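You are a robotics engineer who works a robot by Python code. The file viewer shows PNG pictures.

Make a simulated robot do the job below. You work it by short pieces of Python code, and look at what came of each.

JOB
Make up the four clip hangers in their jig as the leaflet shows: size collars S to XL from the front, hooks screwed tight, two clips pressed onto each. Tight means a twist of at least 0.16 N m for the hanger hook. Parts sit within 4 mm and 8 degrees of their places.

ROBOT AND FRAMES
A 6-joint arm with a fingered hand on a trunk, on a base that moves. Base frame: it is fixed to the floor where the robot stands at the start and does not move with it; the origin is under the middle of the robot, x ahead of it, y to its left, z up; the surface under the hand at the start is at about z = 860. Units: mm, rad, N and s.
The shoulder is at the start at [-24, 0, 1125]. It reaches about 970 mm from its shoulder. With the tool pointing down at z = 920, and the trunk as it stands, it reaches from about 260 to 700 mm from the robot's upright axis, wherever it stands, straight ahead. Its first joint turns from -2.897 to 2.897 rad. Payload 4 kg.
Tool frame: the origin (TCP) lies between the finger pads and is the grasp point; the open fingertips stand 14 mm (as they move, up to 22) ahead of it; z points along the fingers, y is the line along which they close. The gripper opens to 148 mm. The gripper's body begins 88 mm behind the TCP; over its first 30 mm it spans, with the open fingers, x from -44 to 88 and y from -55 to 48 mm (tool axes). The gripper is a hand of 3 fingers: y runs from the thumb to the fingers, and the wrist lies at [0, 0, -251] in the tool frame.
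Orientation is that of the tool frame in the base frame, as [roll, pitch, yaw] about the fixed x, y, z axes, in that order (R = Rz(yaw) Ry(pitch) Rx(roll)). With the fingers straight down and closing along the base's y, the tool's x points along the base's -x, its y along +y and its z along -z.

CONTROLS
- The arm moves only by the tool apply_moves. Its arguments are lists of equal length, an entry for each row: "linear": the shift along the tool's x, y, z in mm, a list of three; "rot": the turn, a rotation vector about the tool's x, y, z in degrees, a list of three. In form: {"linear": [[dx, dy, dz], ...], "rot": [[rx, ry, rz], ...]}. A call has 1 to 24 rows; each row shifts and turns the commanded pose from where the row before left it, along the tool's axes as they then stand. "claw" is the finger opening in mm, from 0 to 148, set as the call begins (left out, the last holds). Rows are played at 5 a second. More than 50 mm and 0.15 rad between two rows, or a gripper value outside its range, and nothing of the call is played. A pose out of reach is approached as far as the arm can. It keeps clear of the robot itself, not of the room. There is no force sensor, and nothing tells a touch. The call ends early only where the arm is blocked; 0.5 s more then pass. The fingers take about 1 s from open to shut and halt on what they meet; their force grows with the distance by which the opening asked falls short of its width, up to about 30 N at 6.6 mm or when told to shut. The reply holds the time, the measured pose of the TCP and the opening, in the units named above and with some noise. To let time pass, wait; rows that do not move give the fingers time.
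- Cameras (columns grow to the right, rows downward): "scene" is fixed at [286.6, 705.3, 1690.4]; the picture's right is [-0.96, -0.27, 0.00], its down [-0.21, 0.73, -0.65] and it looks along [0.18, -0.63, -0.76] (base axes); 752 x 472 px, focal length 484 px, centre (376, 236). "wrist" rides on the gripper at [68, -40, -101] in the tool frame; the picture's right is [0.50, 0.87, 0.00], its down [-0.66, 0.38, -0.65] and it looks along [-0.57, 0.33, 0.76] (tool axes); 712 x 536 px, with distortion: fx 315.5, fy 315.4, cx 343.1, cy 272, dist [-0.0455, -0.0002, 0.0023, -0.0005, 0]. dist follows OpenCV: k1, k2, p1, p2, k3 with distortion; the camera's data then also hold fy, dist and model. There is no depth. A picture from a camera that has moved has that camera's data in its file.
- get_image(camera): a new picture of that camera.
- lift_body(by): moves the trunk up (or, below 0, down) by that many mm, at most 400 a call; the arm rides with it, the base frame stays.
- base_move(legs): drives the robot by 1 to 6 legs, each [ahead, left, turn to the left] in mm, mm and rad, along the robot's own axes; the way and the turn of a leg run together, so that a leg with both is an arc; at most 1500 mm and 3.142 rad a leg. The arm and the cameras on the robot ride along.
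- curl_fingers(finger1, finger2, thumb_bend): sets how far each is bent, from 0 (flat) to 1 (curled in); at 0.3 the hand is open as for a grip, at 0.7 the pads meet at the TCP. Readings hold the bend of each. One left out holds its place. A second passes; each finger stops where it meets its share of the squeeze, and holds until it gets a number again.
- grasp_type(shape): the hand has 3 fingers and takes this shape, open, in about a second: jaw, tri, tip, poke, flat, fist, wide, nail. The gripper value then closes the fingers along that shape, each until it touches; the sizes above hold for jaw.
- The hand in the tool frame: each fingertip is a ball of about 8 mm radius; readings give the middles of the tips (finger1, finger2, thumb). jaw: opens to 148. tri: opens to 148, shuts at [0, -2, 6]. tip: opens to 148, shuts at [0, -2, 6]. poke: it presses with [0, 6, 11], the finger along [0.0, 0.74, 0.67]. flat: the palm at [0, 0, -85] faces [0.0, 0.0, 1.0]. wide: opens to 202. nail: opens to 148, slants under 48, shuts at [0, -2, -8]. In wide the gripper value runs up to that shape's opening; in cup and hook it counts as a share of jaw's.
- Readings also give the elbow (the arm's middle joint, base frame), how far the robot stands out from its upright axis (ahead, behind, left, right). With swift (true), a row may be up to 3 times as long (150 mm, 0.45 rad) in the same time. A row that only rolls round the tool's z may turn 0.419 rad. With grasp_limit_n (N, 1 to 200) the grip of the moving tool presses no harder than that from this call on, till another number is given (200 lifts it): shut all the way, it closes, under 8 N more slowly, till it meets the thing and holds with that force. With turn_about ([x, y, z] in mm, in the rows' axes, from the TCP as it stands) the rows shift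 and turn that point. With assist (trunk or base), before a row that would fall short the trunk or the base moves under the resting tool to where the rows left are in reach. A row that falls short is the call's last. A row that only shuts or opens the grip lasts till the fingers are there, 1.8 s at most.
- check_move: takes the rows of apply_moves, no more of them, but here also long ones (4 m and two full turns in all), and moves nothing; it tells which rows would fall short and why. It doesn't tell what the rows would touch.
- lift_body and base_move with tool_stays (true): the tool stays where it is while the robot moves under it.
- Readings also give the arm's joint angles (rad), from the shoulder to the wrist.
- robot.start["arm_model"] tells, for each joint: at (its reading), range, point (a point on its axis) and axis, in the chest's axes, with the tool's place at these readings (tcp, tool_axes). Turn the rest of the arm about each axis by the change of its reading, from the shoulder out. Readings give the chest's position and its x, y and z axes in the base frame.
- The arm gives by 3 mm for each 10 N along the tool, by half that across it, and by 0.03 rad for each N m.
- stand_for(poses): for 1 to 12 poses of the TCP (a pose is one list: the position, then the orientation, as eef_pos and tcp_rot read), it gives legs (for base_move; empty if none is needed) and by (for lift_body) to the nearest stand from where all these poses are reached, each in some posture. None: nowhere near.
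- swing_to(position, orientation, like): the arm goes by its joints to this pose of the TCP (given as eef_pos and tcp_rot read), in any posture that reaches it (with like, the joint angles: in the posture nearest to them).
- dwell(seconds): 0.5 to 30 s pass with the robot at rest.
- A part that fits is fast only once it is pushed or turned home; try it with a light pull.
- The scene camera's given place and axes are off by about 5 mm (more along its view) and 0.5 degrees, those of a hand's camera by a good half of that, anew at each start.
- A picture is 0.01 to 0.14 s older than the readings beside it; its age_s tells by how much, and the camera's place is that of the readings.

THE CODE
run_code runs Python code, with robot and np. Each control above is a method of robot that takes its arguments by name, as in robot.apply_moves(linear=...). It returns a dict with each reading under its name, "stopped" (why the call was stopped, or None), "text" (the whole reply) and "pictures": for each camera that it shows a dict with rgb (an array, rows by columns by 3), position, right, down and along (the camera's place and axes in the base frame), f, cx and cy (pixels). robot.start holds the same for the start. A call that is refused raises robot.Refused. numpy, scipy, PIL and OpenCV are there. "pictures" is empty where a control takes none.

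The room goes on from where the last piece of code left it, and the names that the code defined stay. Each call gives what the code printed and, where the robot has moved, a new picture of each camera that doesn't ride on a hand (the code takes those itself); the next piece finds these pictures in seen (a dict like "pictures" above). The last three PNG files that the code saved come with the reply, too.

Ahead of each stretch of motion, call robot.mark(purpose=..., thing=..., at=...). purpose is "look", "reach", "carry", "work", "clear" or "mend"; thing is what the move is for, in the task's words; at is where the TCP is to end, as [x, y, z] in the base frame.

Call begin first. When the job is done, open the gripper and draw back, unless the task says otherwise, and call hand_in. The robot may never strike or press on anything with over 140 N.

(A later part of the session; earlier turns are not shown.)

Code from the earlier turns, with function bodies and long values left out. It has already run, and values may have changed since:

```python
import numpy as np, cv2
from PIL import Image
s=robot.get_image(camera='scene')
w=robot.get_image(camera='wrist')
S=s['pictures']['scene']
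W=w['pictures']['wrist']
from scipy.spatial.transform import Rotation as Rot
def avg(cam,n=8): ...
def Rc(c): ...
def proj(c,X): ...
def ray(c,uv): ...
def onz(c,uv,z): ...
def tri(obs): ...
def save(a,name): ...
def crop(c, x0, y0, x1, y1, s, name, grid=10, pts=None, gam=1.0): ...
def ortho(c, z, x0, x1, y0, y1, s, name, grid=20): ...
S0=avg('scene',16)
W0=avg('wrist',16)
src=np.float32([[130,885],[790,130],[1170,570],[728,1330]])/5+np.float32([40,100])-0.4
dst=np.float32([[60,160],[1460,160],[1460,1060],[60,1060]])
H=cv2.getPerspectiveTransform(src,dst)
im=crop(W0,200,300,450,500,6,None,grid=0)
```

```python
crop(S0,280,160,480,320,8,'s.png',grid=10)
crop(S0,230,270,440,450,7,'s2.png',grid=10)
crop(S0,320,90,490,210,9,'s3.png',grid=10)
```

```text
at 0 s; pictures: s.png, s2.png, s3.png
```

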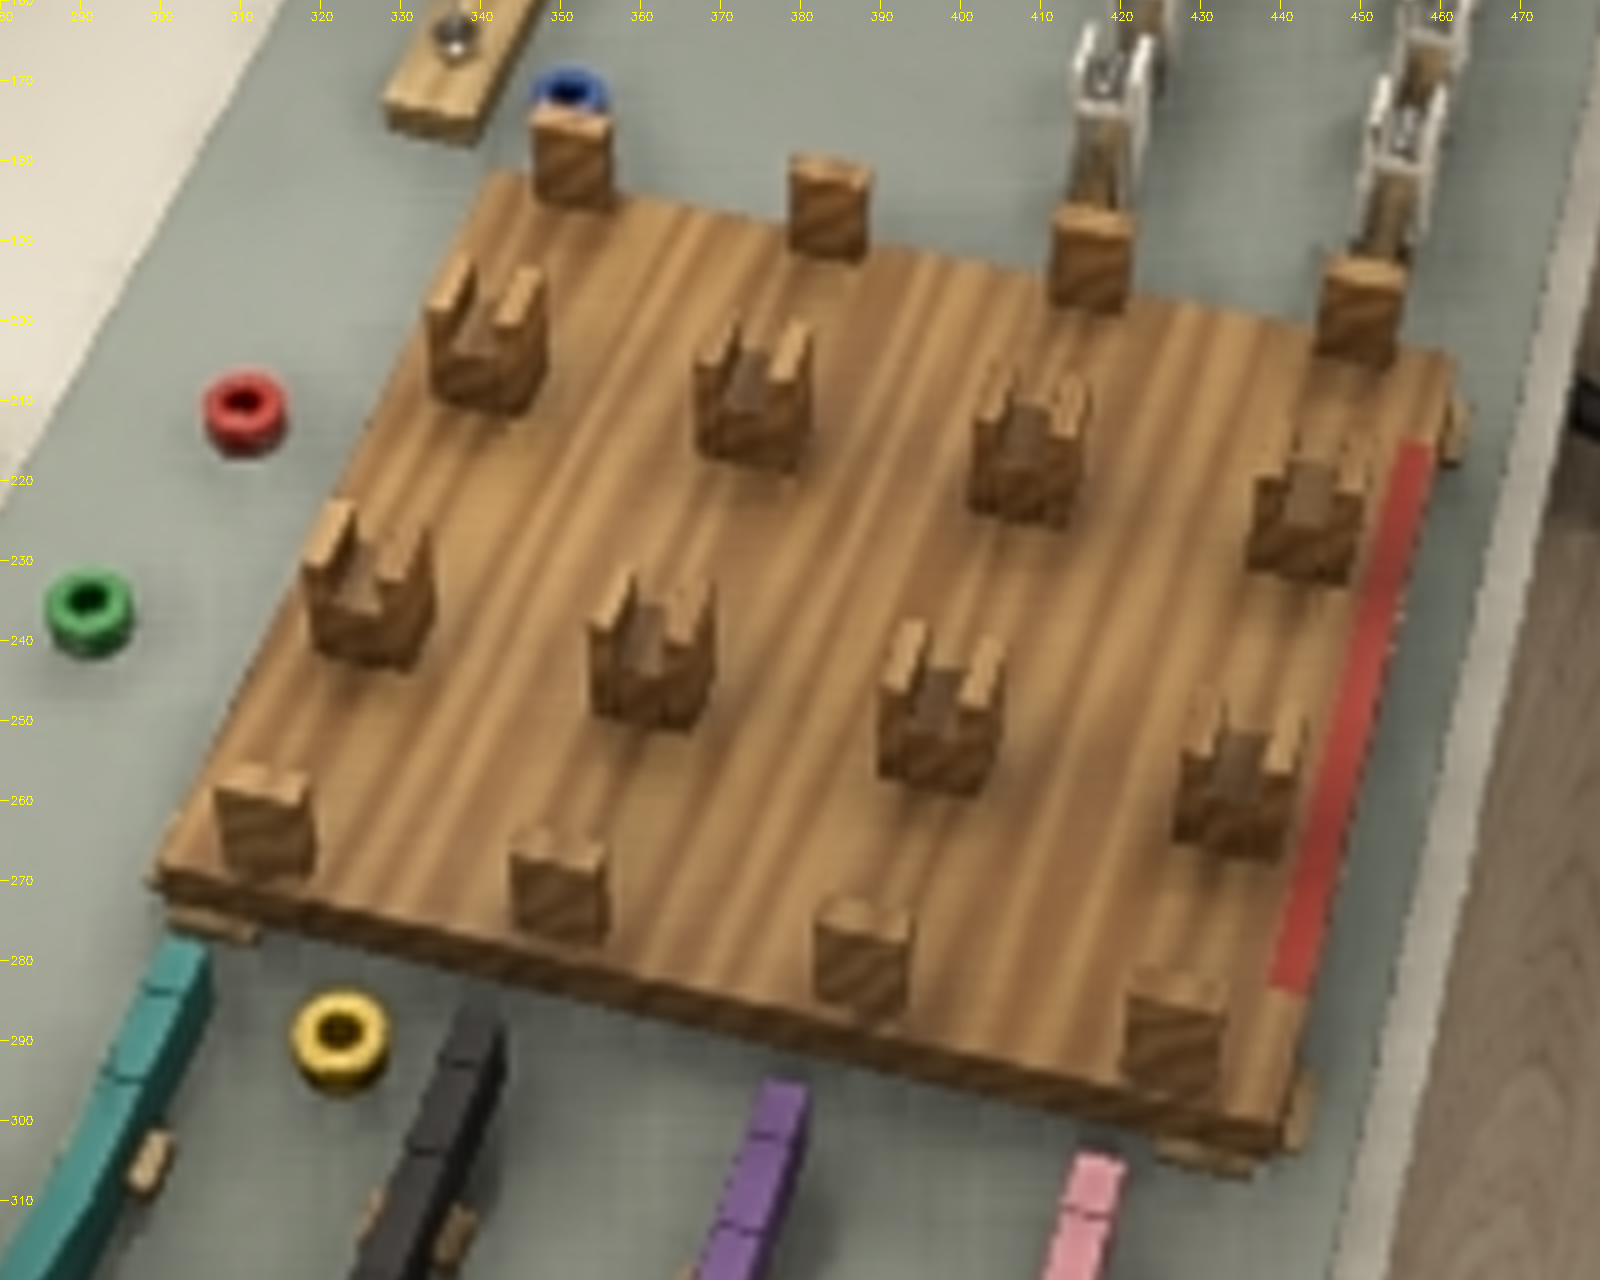

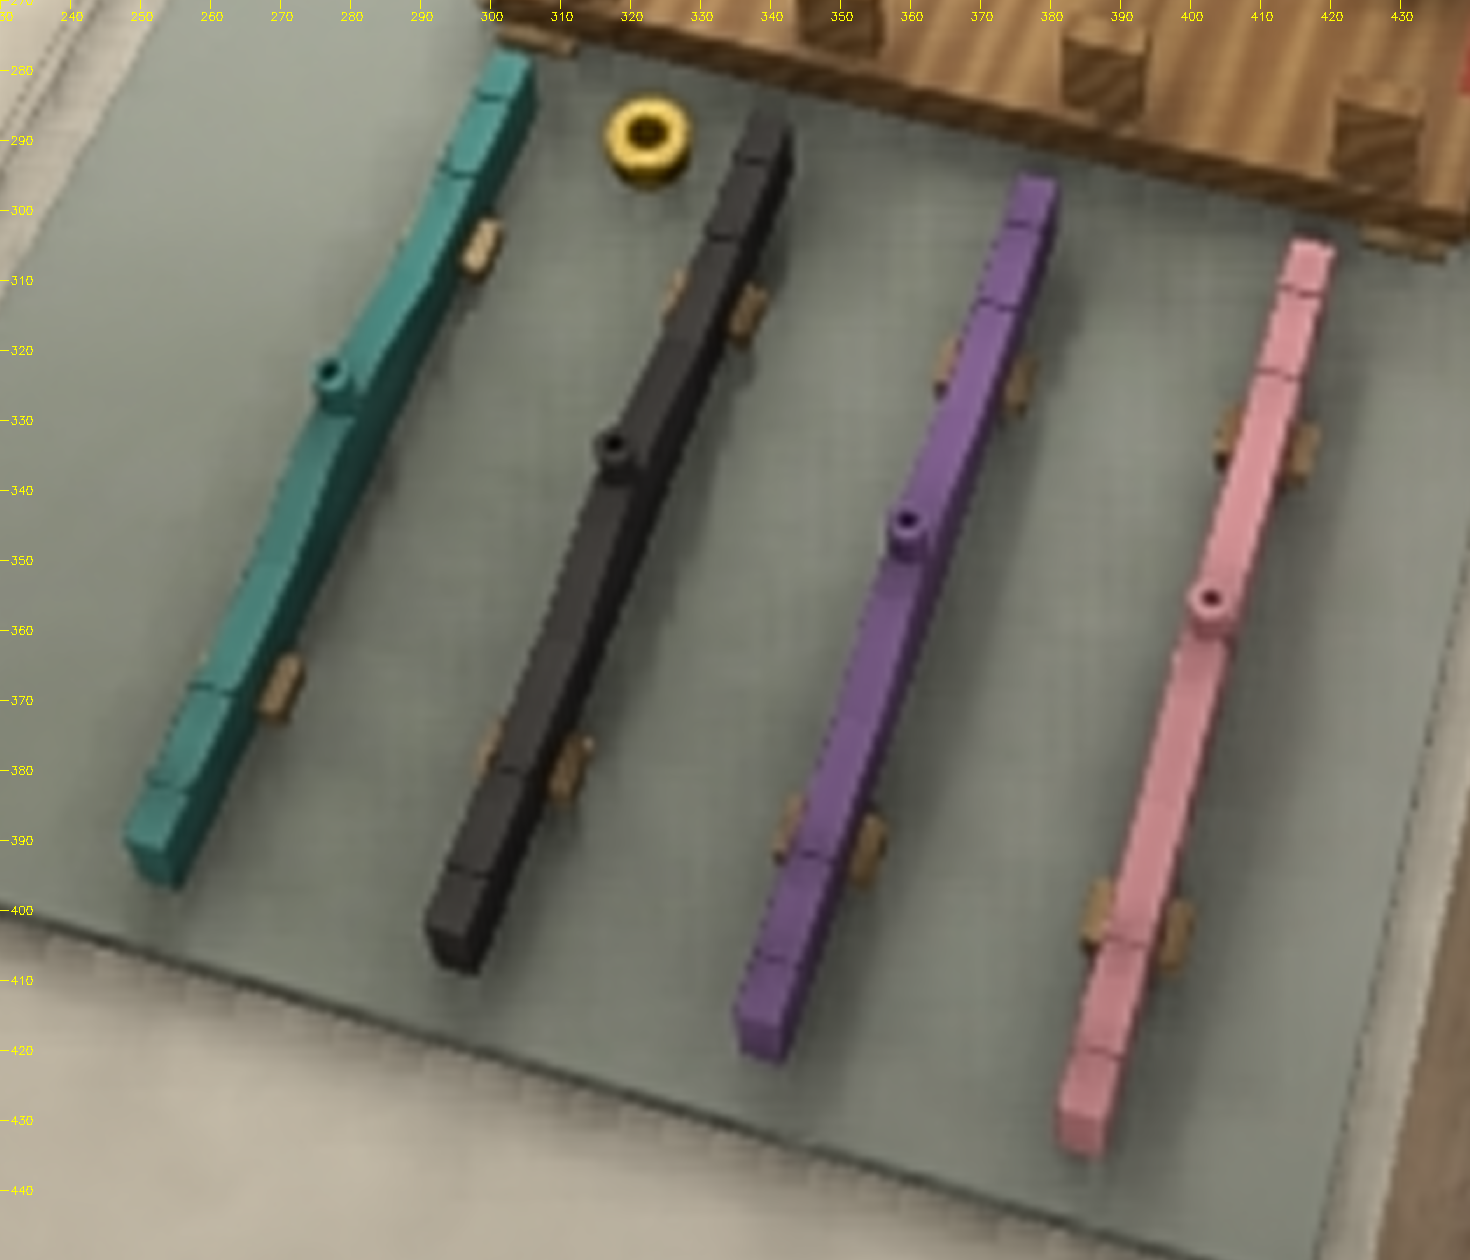

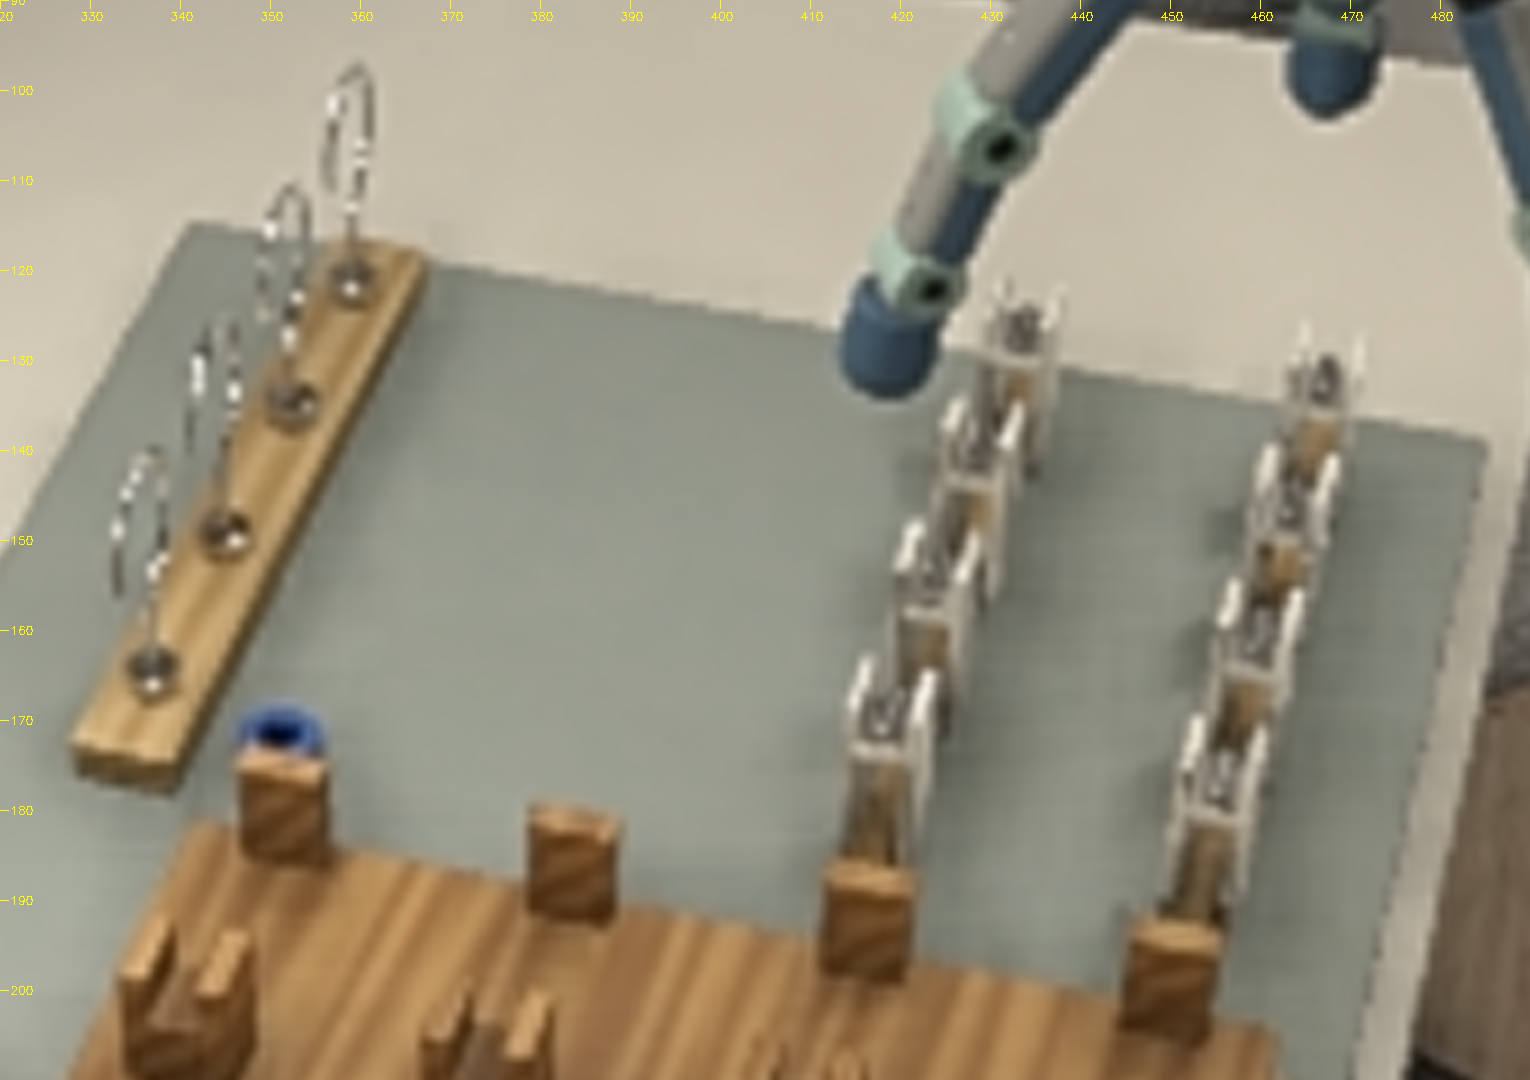

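```python
P={'yellow':((322.3,288.9),(411.8,297.8)),'green':((291,235),(318,315)),'red':((310.4,210.1),(277.2,293.4)),'blue':((351.2,171.5),(190.4,233)),
'tealboss':((277,322.9),(450,347.6)),'purpleboss':((359.6,344.3),(520.6,294.6)),'matFL':((189.5,388),(454,375)),'matFR':((341.1,114.7),(14,214.5)),
'stripeL':((438.5,283.1),(480.6,168.2)),'hook1':((337,164.7),(176.5,252.5)),'hook4':((359.2,121.3),(32.5,197)),
'purple_mark_in':((372.3,313.5),(479.6,265)),'purple_mark_out':((376,302),(466.5,258.5)),'pink_mark_in':((412.6,323.4),(522,226.8)),'pink_mark_out':((415.7,311.5),(508,218)),
'stop1L':((426.7,283.8),(496.8,205.6)),'stop2L':((388.1,274.8),(451.6,250)),'stop4L':((312.5,258),(382.5,318.5)),'stop4R':((351.2,174.8),(223.5,255.5)),'stop3R':((383.8,181.3),(243.5,210)),
'w2Lfront':((403,245.8),(407.8,221)),'w2Lback':((393,243.5),(398,233)),'w4Lback':((321,226.8),(335.5,308.5)),'w4Rback':((336.3,196.3),(275.5,284.8)),
'clipA1front':((422,167.8),(200.7,123)),'clipA1back':((415.7,166.2),(196.5,138.3)),'clipB1front':((459.2,174),(228.8,27.6)),'clipB1back':((452.5,173),(222.3,48)),
'hooktop1':((336.5,141),(152,285.5))}
for k,(a,b) in P.items():
    X,r=tri([(S0,a),(W0,b)]); print(k,X.round(1),r)
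for uv in [(0,328),(150,165),(296,0),(0,300),(288,0)]:
    print(uv,[onz(S0,uv,z).round() for z in (1250,1300,1350,1400,1450)])
print('desk back',onz(S0,(293,70),855),onz(S0,(10,470),855))
print('shelf back', [onz(S0,(0,24),z).round() for z in (1250,1300,1350,1400,1450)])
print('leaflet corners',onz(S0,(184,372),856),onz(S0,(276,215),856))
```

```text
yellow [545.6 195.2 880.6] [array([-1. , -0.8]), array([ 1. , -1.1])]
green [663.1  76.1 880.8] [array([-1.1, -1.5]), array([ 1.5, -1.7])]
red [649.1  -8.1 880.5] [array([-1.1, -1.5]), array([ 1.7, -1.8])]
blue [ 599.2 -164.5  878.6] [array([-1. , -1.5]), array([ 2.3, -2.1])]
tealboss [588.6 310.8 915.4] [array([-1. , -0.9]), array([ 0.9, -1. ])]
purpleboss [429.5 312.2 915.9] [array([-1. , -0.5]), array([ 0.9, -0.9])]
matFL [705.8 449.7 867.4] [array([-1.8, -1.8]), array([ 1.3, -1.5])]
matFR [ 707.9 -409.8  864.8] [array([-0.6, -2.2]), array([ 4.4, -2.3])]
stripeL [319.6 123.2 886.9] [array([-0.2, -0.1]), array([ 0.3, -0.3])]
hook1 [ 639.6 -173.6  884.7] [array([-1. , -1.7]), array([ 2.6, -2.2])]
hook4 [ 639.8 -367.2  884.5] [array([-0.7, -2.2]), array([ 4.6, -2.6])]
purple_mark_in [429.1 231.5 893. ] [array([-0.8, -0.4]), array([ 0.8, -0.8])]
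purple_mark_out [429.6 204.6 893.4] [array([-0.9, -0.5]), array([ 1., -1.])]
pink_mark_in [349.4 232.1 893.1] [array([-0.5, -0.2]), array([ 0.6, -0.6])]
pink_mark_out [349.7 204.5 892.3] [array([-0.6, -0.3]), array([ 0.7, -0.7])]
stop1L [339.7 155.3 920.4] [array([-0.1, -0. ]), array([ 0.1, -0.1])]
stop2L [418.3 154.2 920.1] [array([-0.5, -0.3]), array([ 0.6, -0.7])]
stop4L [578.7 153.1 919.7] [array([-1.1, -1.1]), array([ 1.3, -1.5])]
stop4R [ 579.7 -109.4  919.1] [array([-0.9, -1.3]), array([ 2. , -1.9])]
stop3R [ 499.2 -108.7  917.9] [array([-0.9, -1. ]), array([ 1.7, -1.8])]
w2Lfront [409.3  74.1 921.4] [array([-1.3, -0.8]), array([ 1.7, -1.9])]
w2Lback [430.3  74.1 921.7] [array([-1.1, -0.7]), array([ 1.4, -1.6])]
w4Lback [589.7  72.  925.4] [array([-1.2, -1.4]), array([ 1.7, -1.9])]
w4Rback [589.6 -27.3 923.8] [array([-1.3, -1.7]), array([ 2.3, -2.4])]
clipA1front [ 423.5 -181.9  915.5] [array([-0.9, -0.8]), array([ 1.8, -2.2])]
clipA1back [ 439.4 -180.8  918.4] [array([-1.1, -1. ]), array([ 2.2, -2.5])]
clipB1front [ 331.7 -182.7  915.2] [array([-0.4, -0.2]), array([ 0.5, -1. ])]
clipB1back [ 348.7 -182.8  914.9] [array([-0.7, -0.4]), array([ 1.1, -2. ])]
hooktop1 [ 636.6 -175.7  960.1] [array([-0.9, -2.2]), array([ 3.7, -3. ])]
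(0, 328) [array([ 730.,  565., 1250.]), array([ 680.,  581., 1300.]), array([ 629.,  597., 1350.]), array([ 579.,  613., 1400.]), array([ 529.,  629., 1450.])]
(150, 165) [array([ 725.,  298., 1250.]), array([ 675.,  345., 1300.]), array([ 626.,  391., 1350.]), array([ 576.,  437., 1400.]), array([ 526.,  483., 1450.])]
(296, 0) [array([ 727., -242., 1250.]), array([ 677., -135., 1300.]), array([ 627.,  -27., 1350.]), array([ 577.,   80., 1400.]), array([ 527.,  188., 1450.])]
(0, 300) [array([ 756.,  537., 1250.]), array([ 703.,  556., 1300.]), array([ 650.,  575., 1350.]), array([ 596.,  594., 1400.]), array([ 543.,  613., 1450.])]
(288, 0) [array([ 743., -238., 1250.]), array([ 691., -131., 1300.]), array([ 639.,  -24., 1350.]), array([ 588.,   83., 1400.]), array([ 536.,  190., 1450.])]
desk back [ 935.98001956 -603.82680194  855.        ] [914.78903174 649.06398163 855.        ]
shelf back [array([1240.,   13., 1250.]), array([1132.,   92., 1300.]), array([1023.,  170., 1350.]), array([ 915.,  249., 1400.]), array([ 807.,  327., 1450.])]
leaflet corners [732.10384052 423.66119181 856.        ] [728.59926669  11.36181087 856.        ]
at 0 s; pictures: none, as the robot has not moved
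```

```python
Ps=[robot.get_image(camera='wrist')['pictures']['wrist'] for i in range(10)]
print(np.array([p['position'] for p in Ps])); print(np.array([p['along'] for p in Ps]))
R0=np.array([[0,1,0],[1,0,0],[0,0,-1.]])
def Rpsi(d): return Rot.from_euler('z',d,degrees=True).as_matrix()@R0
def eul(R): return Rot.from_matrix(R).as_euler('xyz')
def Rof(r): return Rot.from_euler('xyz',r['tcp_rot']).as_matrix()
cmdP=np.array(robot.start['eef_pos'],float); cmdR=Rpsi(90)
def rows_for(poses,P=None,R=None):
    P=cmdP.copy() if P is None else P; R=cmdR.copy() if R is None else R
    lin=[];rot=[]
    for p,r in poses:
        lin.append((R.T@(np.array(p,float)-P)).tolist()); rot.append(np.degrees(Rot.from_matrix(R.T@r).as_rotvec()).tolist()); P=np.array(p,float);R=r
    return lin,rot
for p,ps in [((429,311,895),0),((589,311,895),0),((349,311,895),0),((340,23,930),0),((663,76,880),0),((640,-174,890),120),((640,-303,890),120),((640,-367,890),120),((640,-367,960),120),((340,-367,915),0)]:
    l,r=rows_for([(p,Rpsi(ps))]); c=robot.check_move(linear=l,rot=r); print(p,c['text'])
print(robot.stand_for(poses=[[640,-367,890,*eul(Rpsi(120))],[589,311,895,*eul(Rpsi(0))],[340,23,930,*eul(Rpsi(0))]]))
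print(robot.start['text'])
```

```text
[[ 271.9 -100.7 1260.9]
 [ 271.9 -100.7 1260.9]
 [ 271.9 -100.7 1260.9]
 [ 271.9 -100.7 1260.9]
 [ 271.9 -100.7 1260.9]
 [ 271.9 -100.7 1260.9]
 [ 271.9 -100.7 1260.9]
 [ 271.9 -100.7 1260.9]
 [ 271.9 -100.7 1260.9]
 [ 271.9 -100.7 1260.9]]
[[ 0.5669  0.3271 -0.7561]
 [ 0.5669  0.3271 -0.7561]
 [ 0.5669  0.3271 -0.7561]
 [ 0.5669  0.3271 -0.7561]
 [ 0.5669  0.3271 -0.7561]
 [ 0.5669  0.3271 -0.7561]
 [ 0.5669  0.3271 -0.7561]
 [ 0.5669  0.3271 -0.7561]
 [ 0.5669  0.3271 -0.7561]
 [ 0.5669  0.3271 -0.7561]]
(429, 311, 895) every row is in reach
fingertips at the last pose, as now bent (base frame): [[470.0, 382.0, 890.0], [470.0, 240.0, 890.0], [347.0, 311.0, 890.0]]
(589, 311, 895) every row is in reach
fingertips at the last pose, as now bent (base frame): [[630.0, 382.0, 890.0], [630.0, 240.0, 890.0], [507.0, 311.0, 890.0]]
(349, 311, 895) every row is in reach
fingertips at the last pose, as now bent (base frame): [[390.0, 382.0, 890.0], [390.0, 240.0, 890.0], [267.0, 311.0, 890.0]]
(340, 23, 930) every row is in reach
fingertips at the last pose, as now bent (base frame): [[381.0, 94.0, 925.0], [381.0, -48.0, 925.0], [258.0, 23.0, 925.0]]
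(663, 76, 880) every row is in reach
fingertips at the last pose, as now bent (base frame): [[704.0, 147.0, 875.0], [704.0, 5.0, 875.0], [581.0, 76.0, 875.0]]
(640, -174, 890) every row is in reach
fingertips at the last pose, as now bent (base frame): [[558.0, -174.0, 885.0], [681.0, -103.0, 885.0], [681.0, -245.0, 885.0]]
(640, -303, 890) would fall short: row 1 (row 1: the arm is stretched; short by 9.0 mm and 0.017 rad; no clear posture reaches the last pose from here; it does with the base 100.0 mm ahead and 0.0 to the left; it does with the tool turned by [-0.07, -0.244, 0.0] rad about the base axes; with assist the robot looks for a place from which the rows are in reach)
fingertips at the last pose, as now bent (base frame): [[558.0, -303.0, 885.0], [681.0, -232.0, 885.0], [681.0, -374.0, 885.0]]
(640, -367, 890) would fall short: row 1 (row 1: the arm is stretched; short by 45.0 mm and 0.052 rad; no clear posture reaches the last pose from here; it does with the base 71.0 mm ahead and -71.0 to the left; it does with the tool turned by [-0.454, -0.262, 0.0] rad about the base axes; with assist the robot looks for a place from which the rows are in reach)
fingertips at the last pose, as now bent (base frame): [[558.0, -367.0, 885.0], [681.0, -296.0, 885.0], [681.0, -438.0, 885.0]]
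(640, -367, 960) would fall short: row 1 (row 1: the arm is stretched; short by 49.0 mm and 0.052 rad; no clear posture reaches the last pose from here; it does with the base 71.0 mm ahead and -71.0 to the left; it does with the tool turned by [-0.454, -0.262, 0.0] rad about the base axes; with assist the robot looks for a place from which the rows are in reach)
fingertips at the last pose, as now bent (base frame): [[558.0, -367.0, 955.0], [681.0, -296.0, 955.0], [681.0, -438.0, 955.0]]
(340, -367, 915) every row is in reach
fingertips at the last pose, as now bent (base frame): [[381.0, -296.0, 910.0], [381.0, -438.0, 910.0], [258.0, -367.0, 910.0]]
{'stopped': None, 'text': 'legs: [[150.0, -150.0, 0.0]]\nby: 0.0', 'legs': [[150.0, -150.0, 0.0]], 'by': 0.0, 'pictures': {}}
clock: 0.0
eef_pos: [339.9, -61.2, 1158.5]
tcp_rot: [-3.14, -0.001, 3.141]
grip_width: 148.1
shape: jaw
bend: [0.3, 0.3, 0.3]
fingertips: [[71.2, 41.3, 5.5], [-70.8, 40.7, 6.5], [0.3, -81.7, 6.0]]
joint angles: [0.188, -0.141, 0.0, 1.953, 0.026, 1.199, -1.766]
elbow: [8.2, 2.1, 1500.5]
trunk travel left (down, up): [-275.0, 42.0]
robot x, y, heading: [-2.6, -0.9, -0.001]
stands out: [423.0, 278.0, 353.0, 260.0]
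chest position: [-54.0, -0.3, 1129.1]
chest axes: [[0.9912, 0.0, -0.1322], [0.0, 1.0, 0.0], [0.1322, 0.0, 0.9912]]
at 0 s; pictures: scene
```

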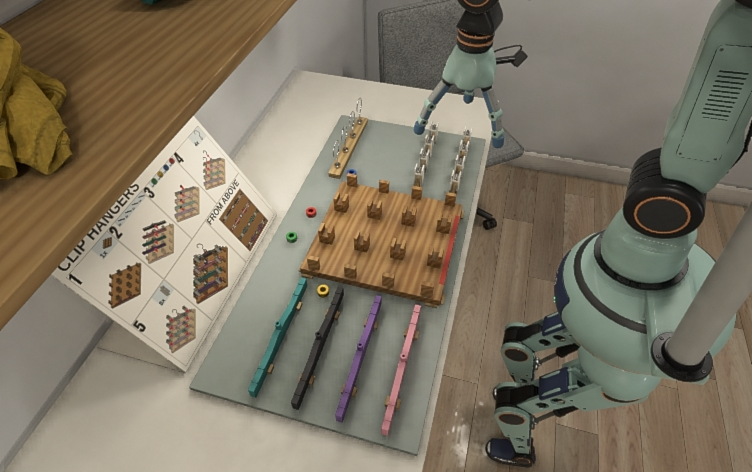

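```python
from scipy.spatial.transform import Slerp
import pickle
LOG=[];VIEWS={'S0':S0,'W0':W0}
W0['eef']=np.array(robot.start['eef_pos']);W0['R']=Rof(robot.start)
last=robot.start
def show(r):
    R=Rof(r); e=np.degrees(Rot.from_matrix(R@cmdR.T).as_rotvec())
    print('t',r['clock'],'pos',r['eef_pos'],'err',(np.array(r['eef_pos'])-cmdP).round(1),'roterr',e.round(2),'grip',r['grip_width'],'bend',r['bend'],'stop',r['stopped'])
    print('   tips',r['fingertips'],'q',r['joint angles'])
def play(poses,quiet=False,**kw):
    global cmdP,cmdR,last
    for i in range(0,len(poses),24):
        ch=poses[i:i+24]; l,ro=rows_for(ch)
        r=robot.apply_moves(linear=l,rot=ro,**kw); kw.pop('claw',None)
        cmdP=np.array(ch[-1][0],float); cmdR=ch[-1][1]; last=r; LOG.append((cmdP.copy(),cmdR.copy(),{k:v for k,v in r.items() if k!='pictures'}))
        if r['stopped']: print('STOPPED',r['text']); break
    if not quiet: show(r)
    return r
def path(pts,R1=None,v=40,w=0.12,blend=25,rspan=(0,1),nmin=2,ease=True):
    # rounded polyline from the commanded pose, eased; rotation spread over rspan of the length
    Q=[cmdP.copy()]+[np.array(p,float) for p in pts]
    D=[Q[0]]
    for i in range(1,len(Q)-1):
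        a,b,c=Q[i-1],Q[i],Q[i+1]; la=np.linalg.norm(b-a);lc=np.linalg.norm(c-b)
        bl=blend[i-1] if np.ndim(blend) else blend
        p0=b+(a-b)/la*min(bl,la*(0.5 if i>1 else 0.9)); p2=b+(c-b)/lc*min(bl,lc*(0.5 if i<len(Q)-2 else 0.9))
        for t in np.linspace(0,1,12): D.append((1-t)**2*p0+2*t*(1-t)*b+t*t*p2)
    D.append(Q[-1]); D=np.array(D); s=np.r_[0,np.cumsum(np.linalg.norm(np.diff(D,axis=0),axis=1))]; L=max(s[-1],1e-6)
    R1=cmdR if R1 is None else R1
    rv=Rot.from_matrix(R1@cmdR.T).as_rotvec() if np.shape(R1)==(3,3) else np.array([0,0,np.radians(R1)])
    for n in range(nmin,400):
        wt=np.array([min(1,(k+0.6)/2.2,(n-k-0.4)/2.6) for k in range(n)]) if ease else np.ones(n)
        u=np.cumsum(wt)/wt.sum(); ur=np.clip((u-rspan[0])/(rspan[1]-rspan[0]),0,1)
        if np.diff(np.r_[0,u]).max()*L<=v and np.diff(np.r_[0,ur]).max()*np.linalg.norm(rv)<=w: break
    return [(np.array([np.interp(a*L,s,D[:,j]) for j in range(3)]) if s[-1]>1e-6 else Q[-1],Rot.from_rotvec(rv*b).as_matrix()@cmdR) for a,b in zip(u,ur)]
def snap(name,n=6):
    c=avg('wrist',n); c['eef']=np.array(last['eef_pos']); c['R']=Rof(last); c['cmdP']=cmdP.copy(); c['cmdR']=cmdR.copy(); c['tips']=np.array(last['fingertips']); VIEWS[name]=c; return c
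robot.mark(purpose='reach',thing='purple hanger body',at=[429,311,895])
r=play(path([(378,100,1075)],Rpsi(48)),claw=100)
W1=snap('W1'); crop(W1,0,0,712,536,2.2,'w.png',grid=50)
print(W1['position'],W1['eef']+W1['R']@[68,-40,-101])
```

```text
t 2.2 pos [376.0, 99.9, 1076.9] err [-2.  -0.1  1.9] roterr [0.01 0.07 0.08] grip 98.8 bend [0.43, 0.43, 0.44] stop None
   tips [[49.9, 28.8, 5.7], [-49.8, 28.5, 6.1], [-0.4, -58.7, 4.7]] q [-0.262, 0.054, 0.0, 1.976, -0.038, 0.986, -0.559]
[ 300.7  116.3 1177.1] [ 298.79339475  115.54035985 1177.99163788]
at 2 s; pictures: scene, w.png
```

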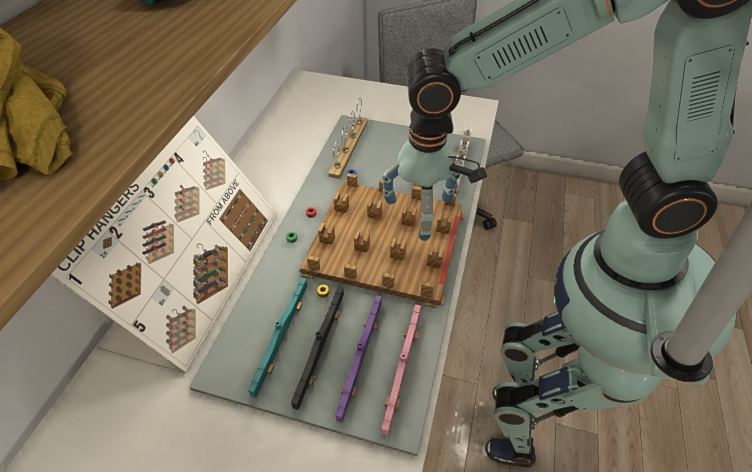

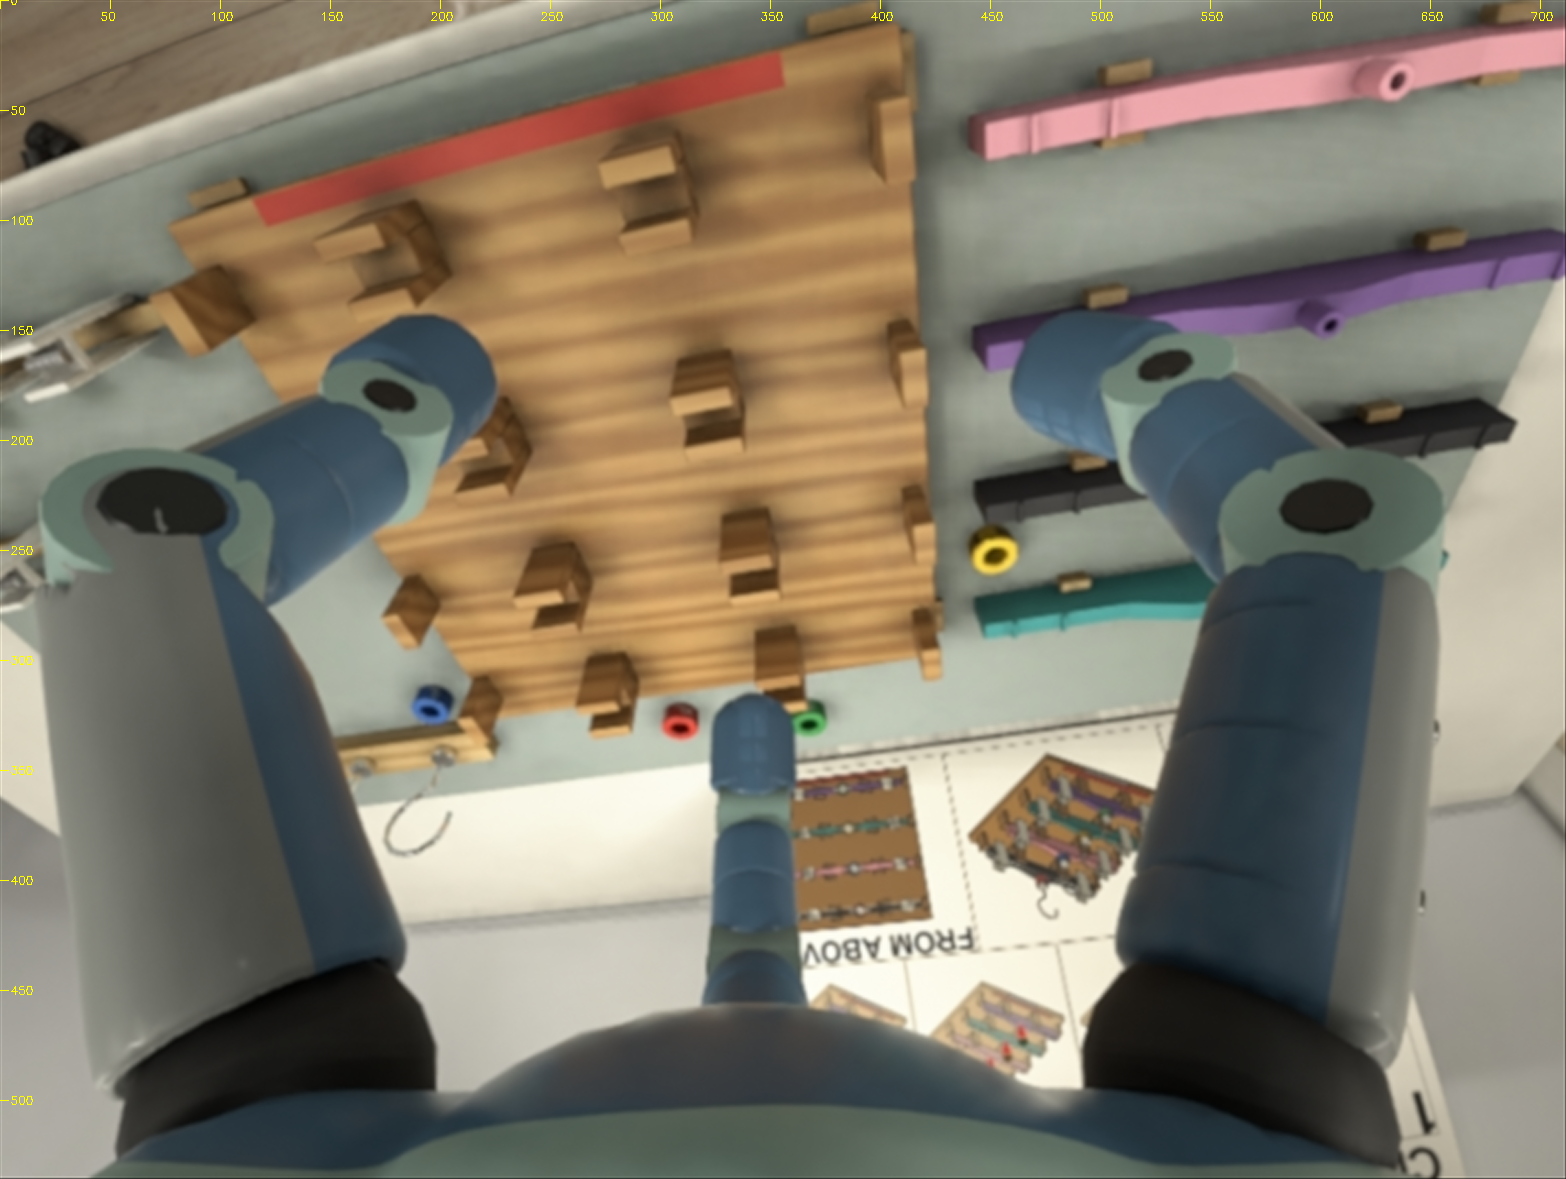

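```python
for i in range(3):
    p=robot.get_image(camera='wrist')['pictures']['wrist']; print(p['position'],p['along'],p['right'],p['age_s'])
W1=snap('W1',10); S1=avg('scene',8); VIEWS['S1']=S1
print(cmdR.T@(W1['position']-cmdP), Rc(W1)@cmdR)
crop(W1,50,0,250,200,7,'w.png',grid=10)
crop(W1,250,0,450,200,7,'w2.png',grid=10)
crop(W1,160,190,480,400,5,'w3.png',grid=10)
```

```text
[ 300.7  116.3 1177.1] [ 0.6388 -0.1348 -0.7575] [ 2.064e-01  9.785e-01 -1.000e-04] 0.02
[ 300.7  116.3 1177.1] [ 0.6388 -0.1348 -0.7575] [ 2.064e-01  9.785e-01 -1.000e-04] 0.02
[ 300.7  116.3 1177.1] [ 0.6388 -0.1348 -0.7575] [ 2.064e-01  9.785e-01 -1.000e-04] 0.02
[  68.35192389  -39.61053522 -102.1       ] [[ 5.01342716e-01  8.65248793e-01  8.46561100e-05]
 [-6.55377489e-01  3.79802898e-01 -6.52863006e-01]
 [-5.64921081e-01  3.27252631e-01  7.57475998e-01]]
at 2 s; pictures: w.png, w2.png, w3.png
```

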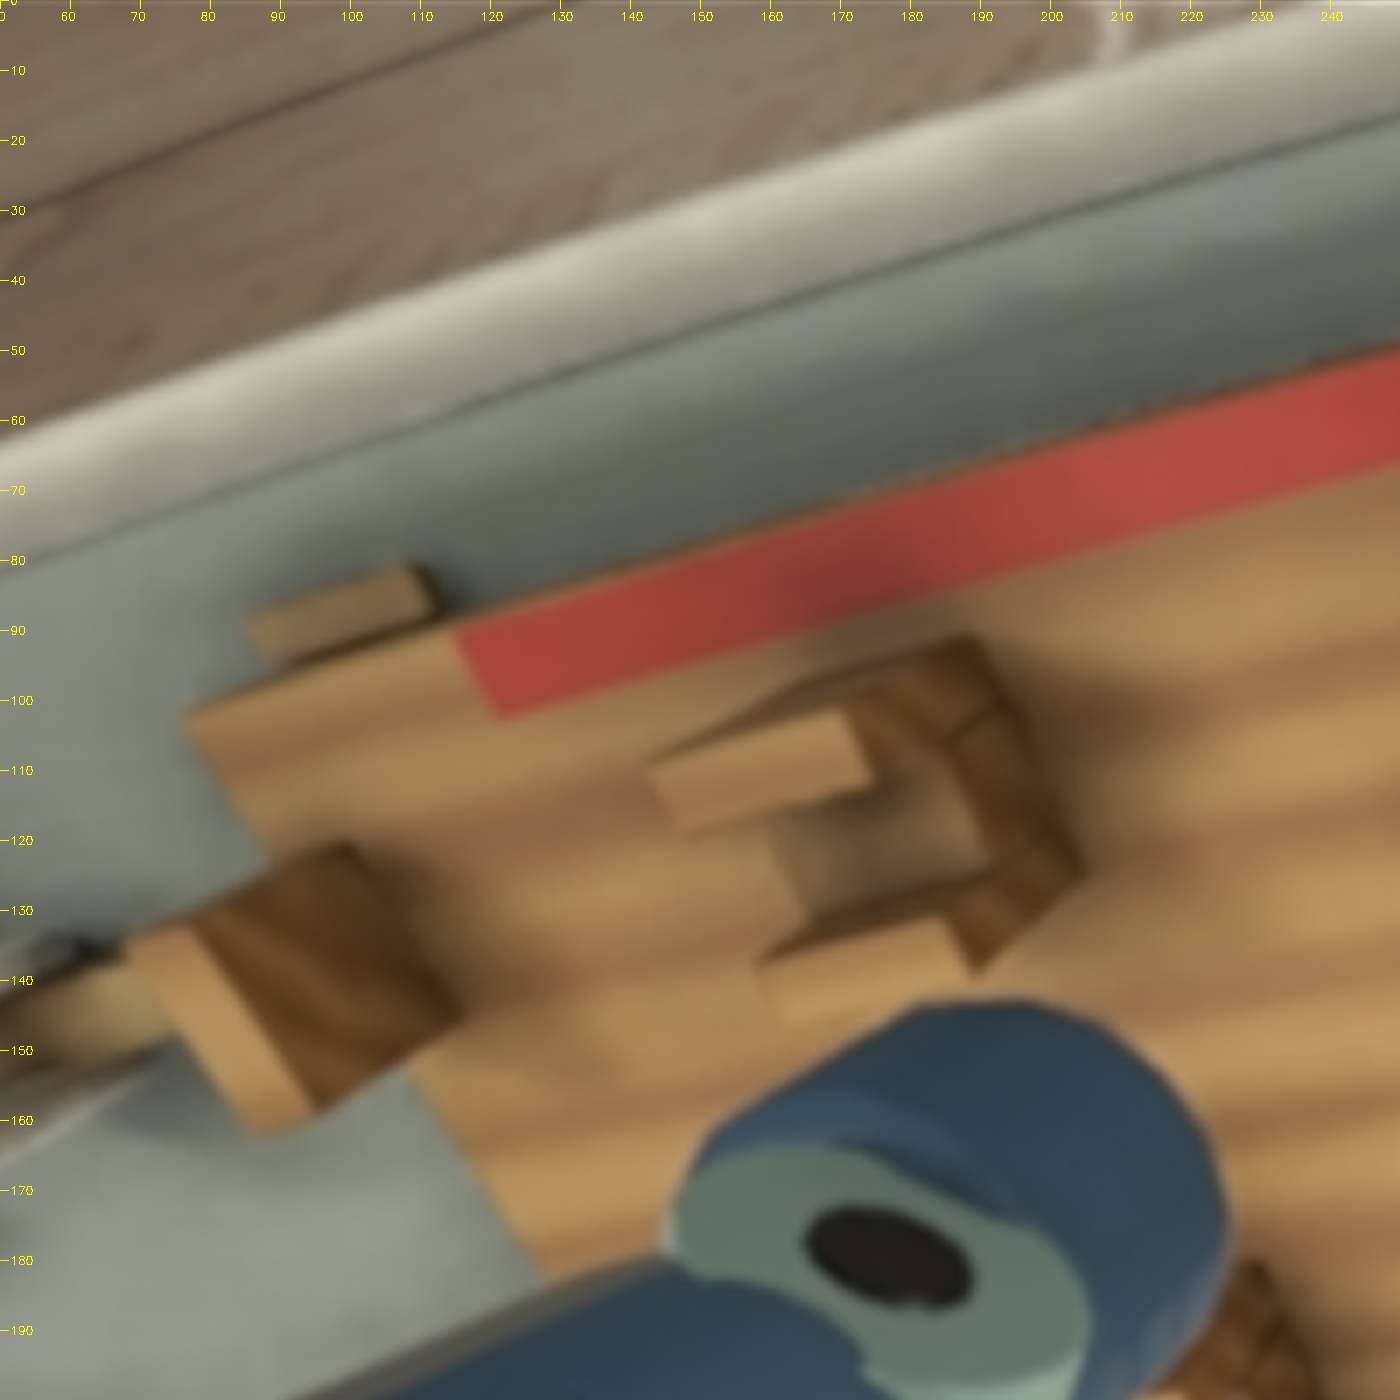

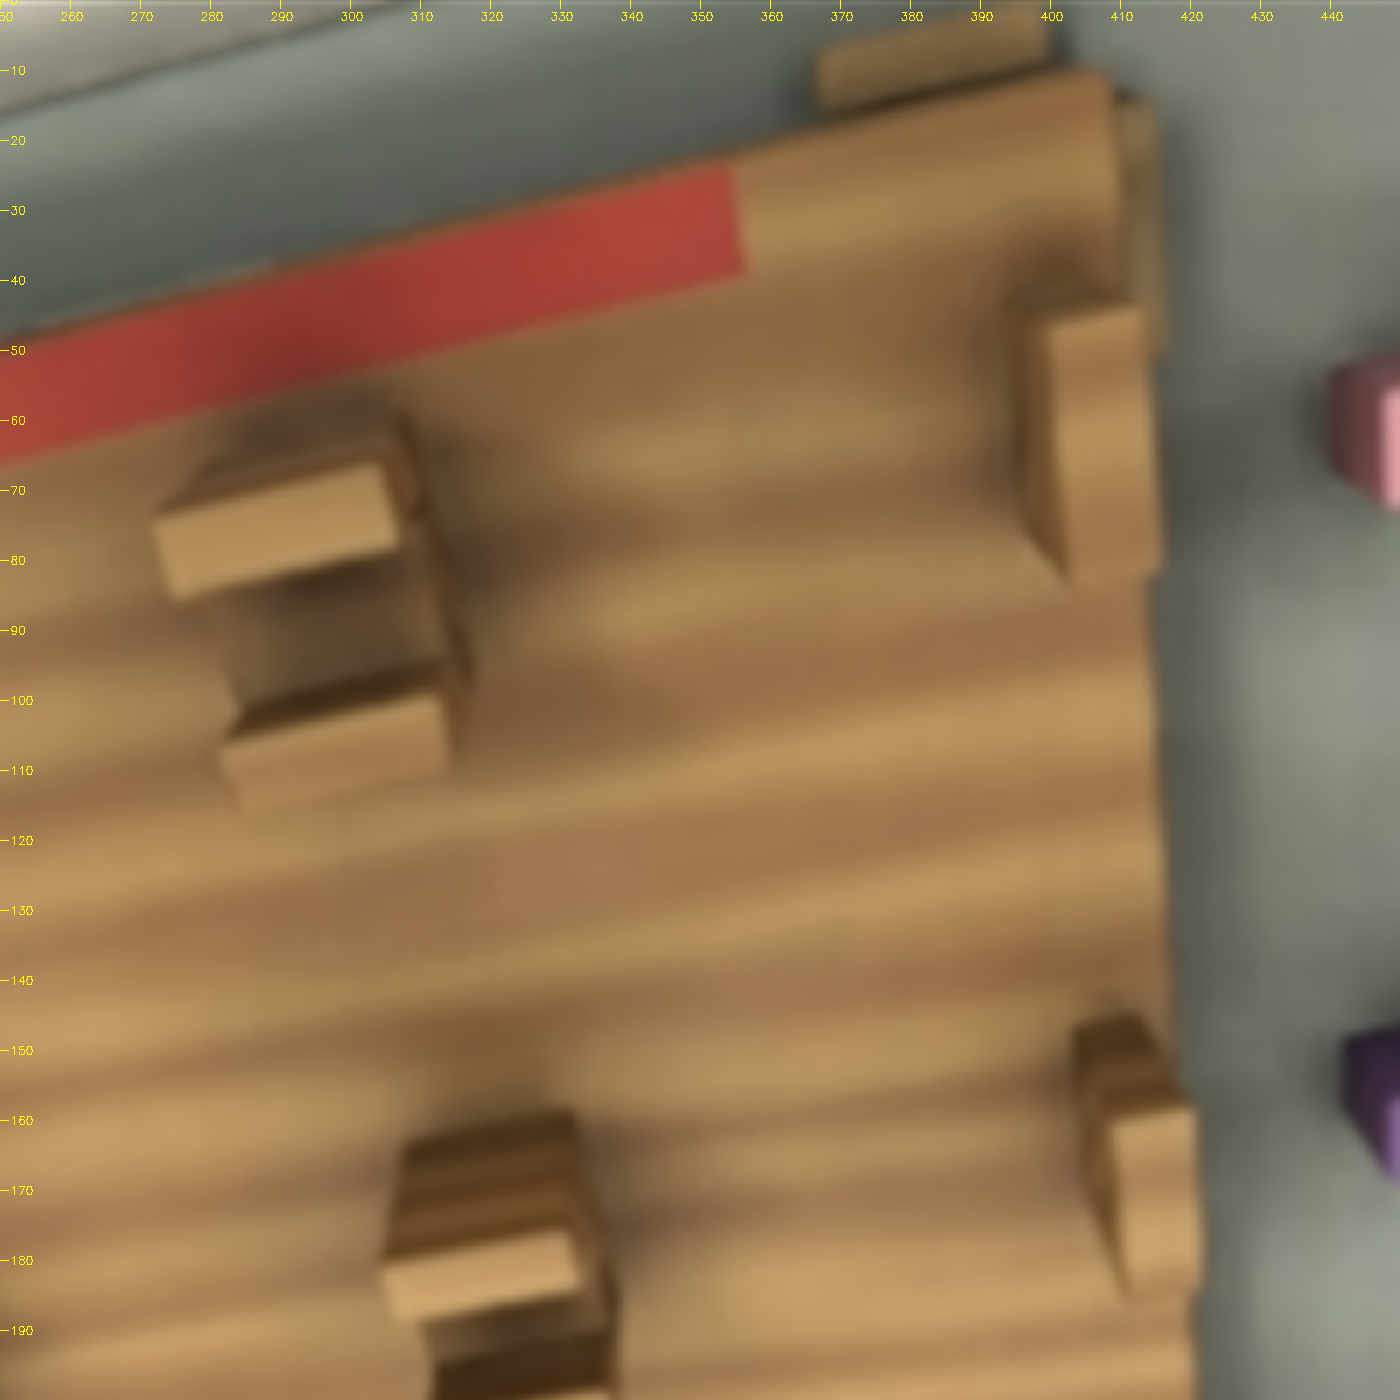

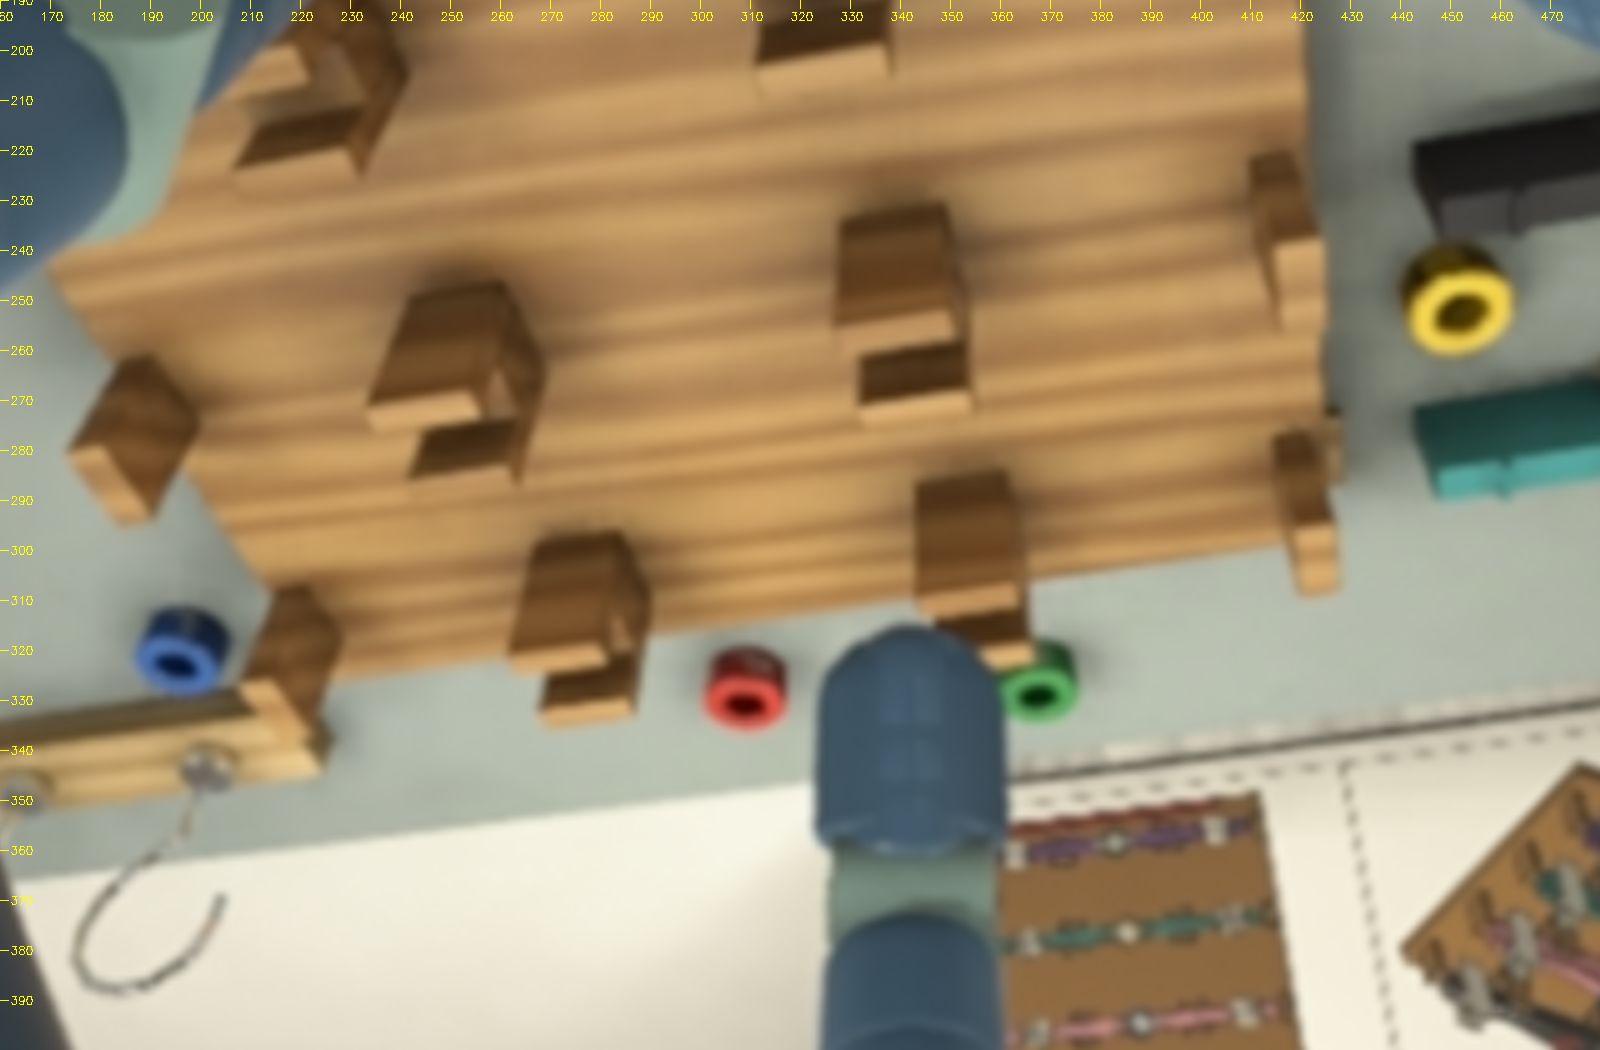

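```python
r=play(path([(425,300,1000),(429,311,960)],Rpsi(0),blend=40),claw=46)
W2=snap('W2',8); crop(W2,0,0,712,536,2.2,'w.png',grid=50)
print(cmdR.T@(W2['position']-cmdP), Rc(W2)@cmdR)
```

```text
t 4.7 pos [429.7, 309.7, 960.1] err [ 0.7 -1.3  0.1] roterr [ 0.    0.09 -0.1 ] grip 46.5 bend [0.58, 0.58, 0.58] stop None
   tips [[26.8, 15.8, 5.3], [-26.5, 15.4, 5.1], [0.7, -30.9, 6.2]] q [-0.616, 0.545, 0.0, 1.599, -0.098, 0.894, 0.677]
[  67.6  -38.6 -102.2] [[ 4.97190783e-01  8.67641233e-01  1.23422716e-04]
 [-6.56773036e-01  3.76448390e-01 -6.53403236e-01]
 [-5.66966052e-01  3.24785006e-01  7.57010037e-01]]
at 5 s; pictures: scene, w.png
```

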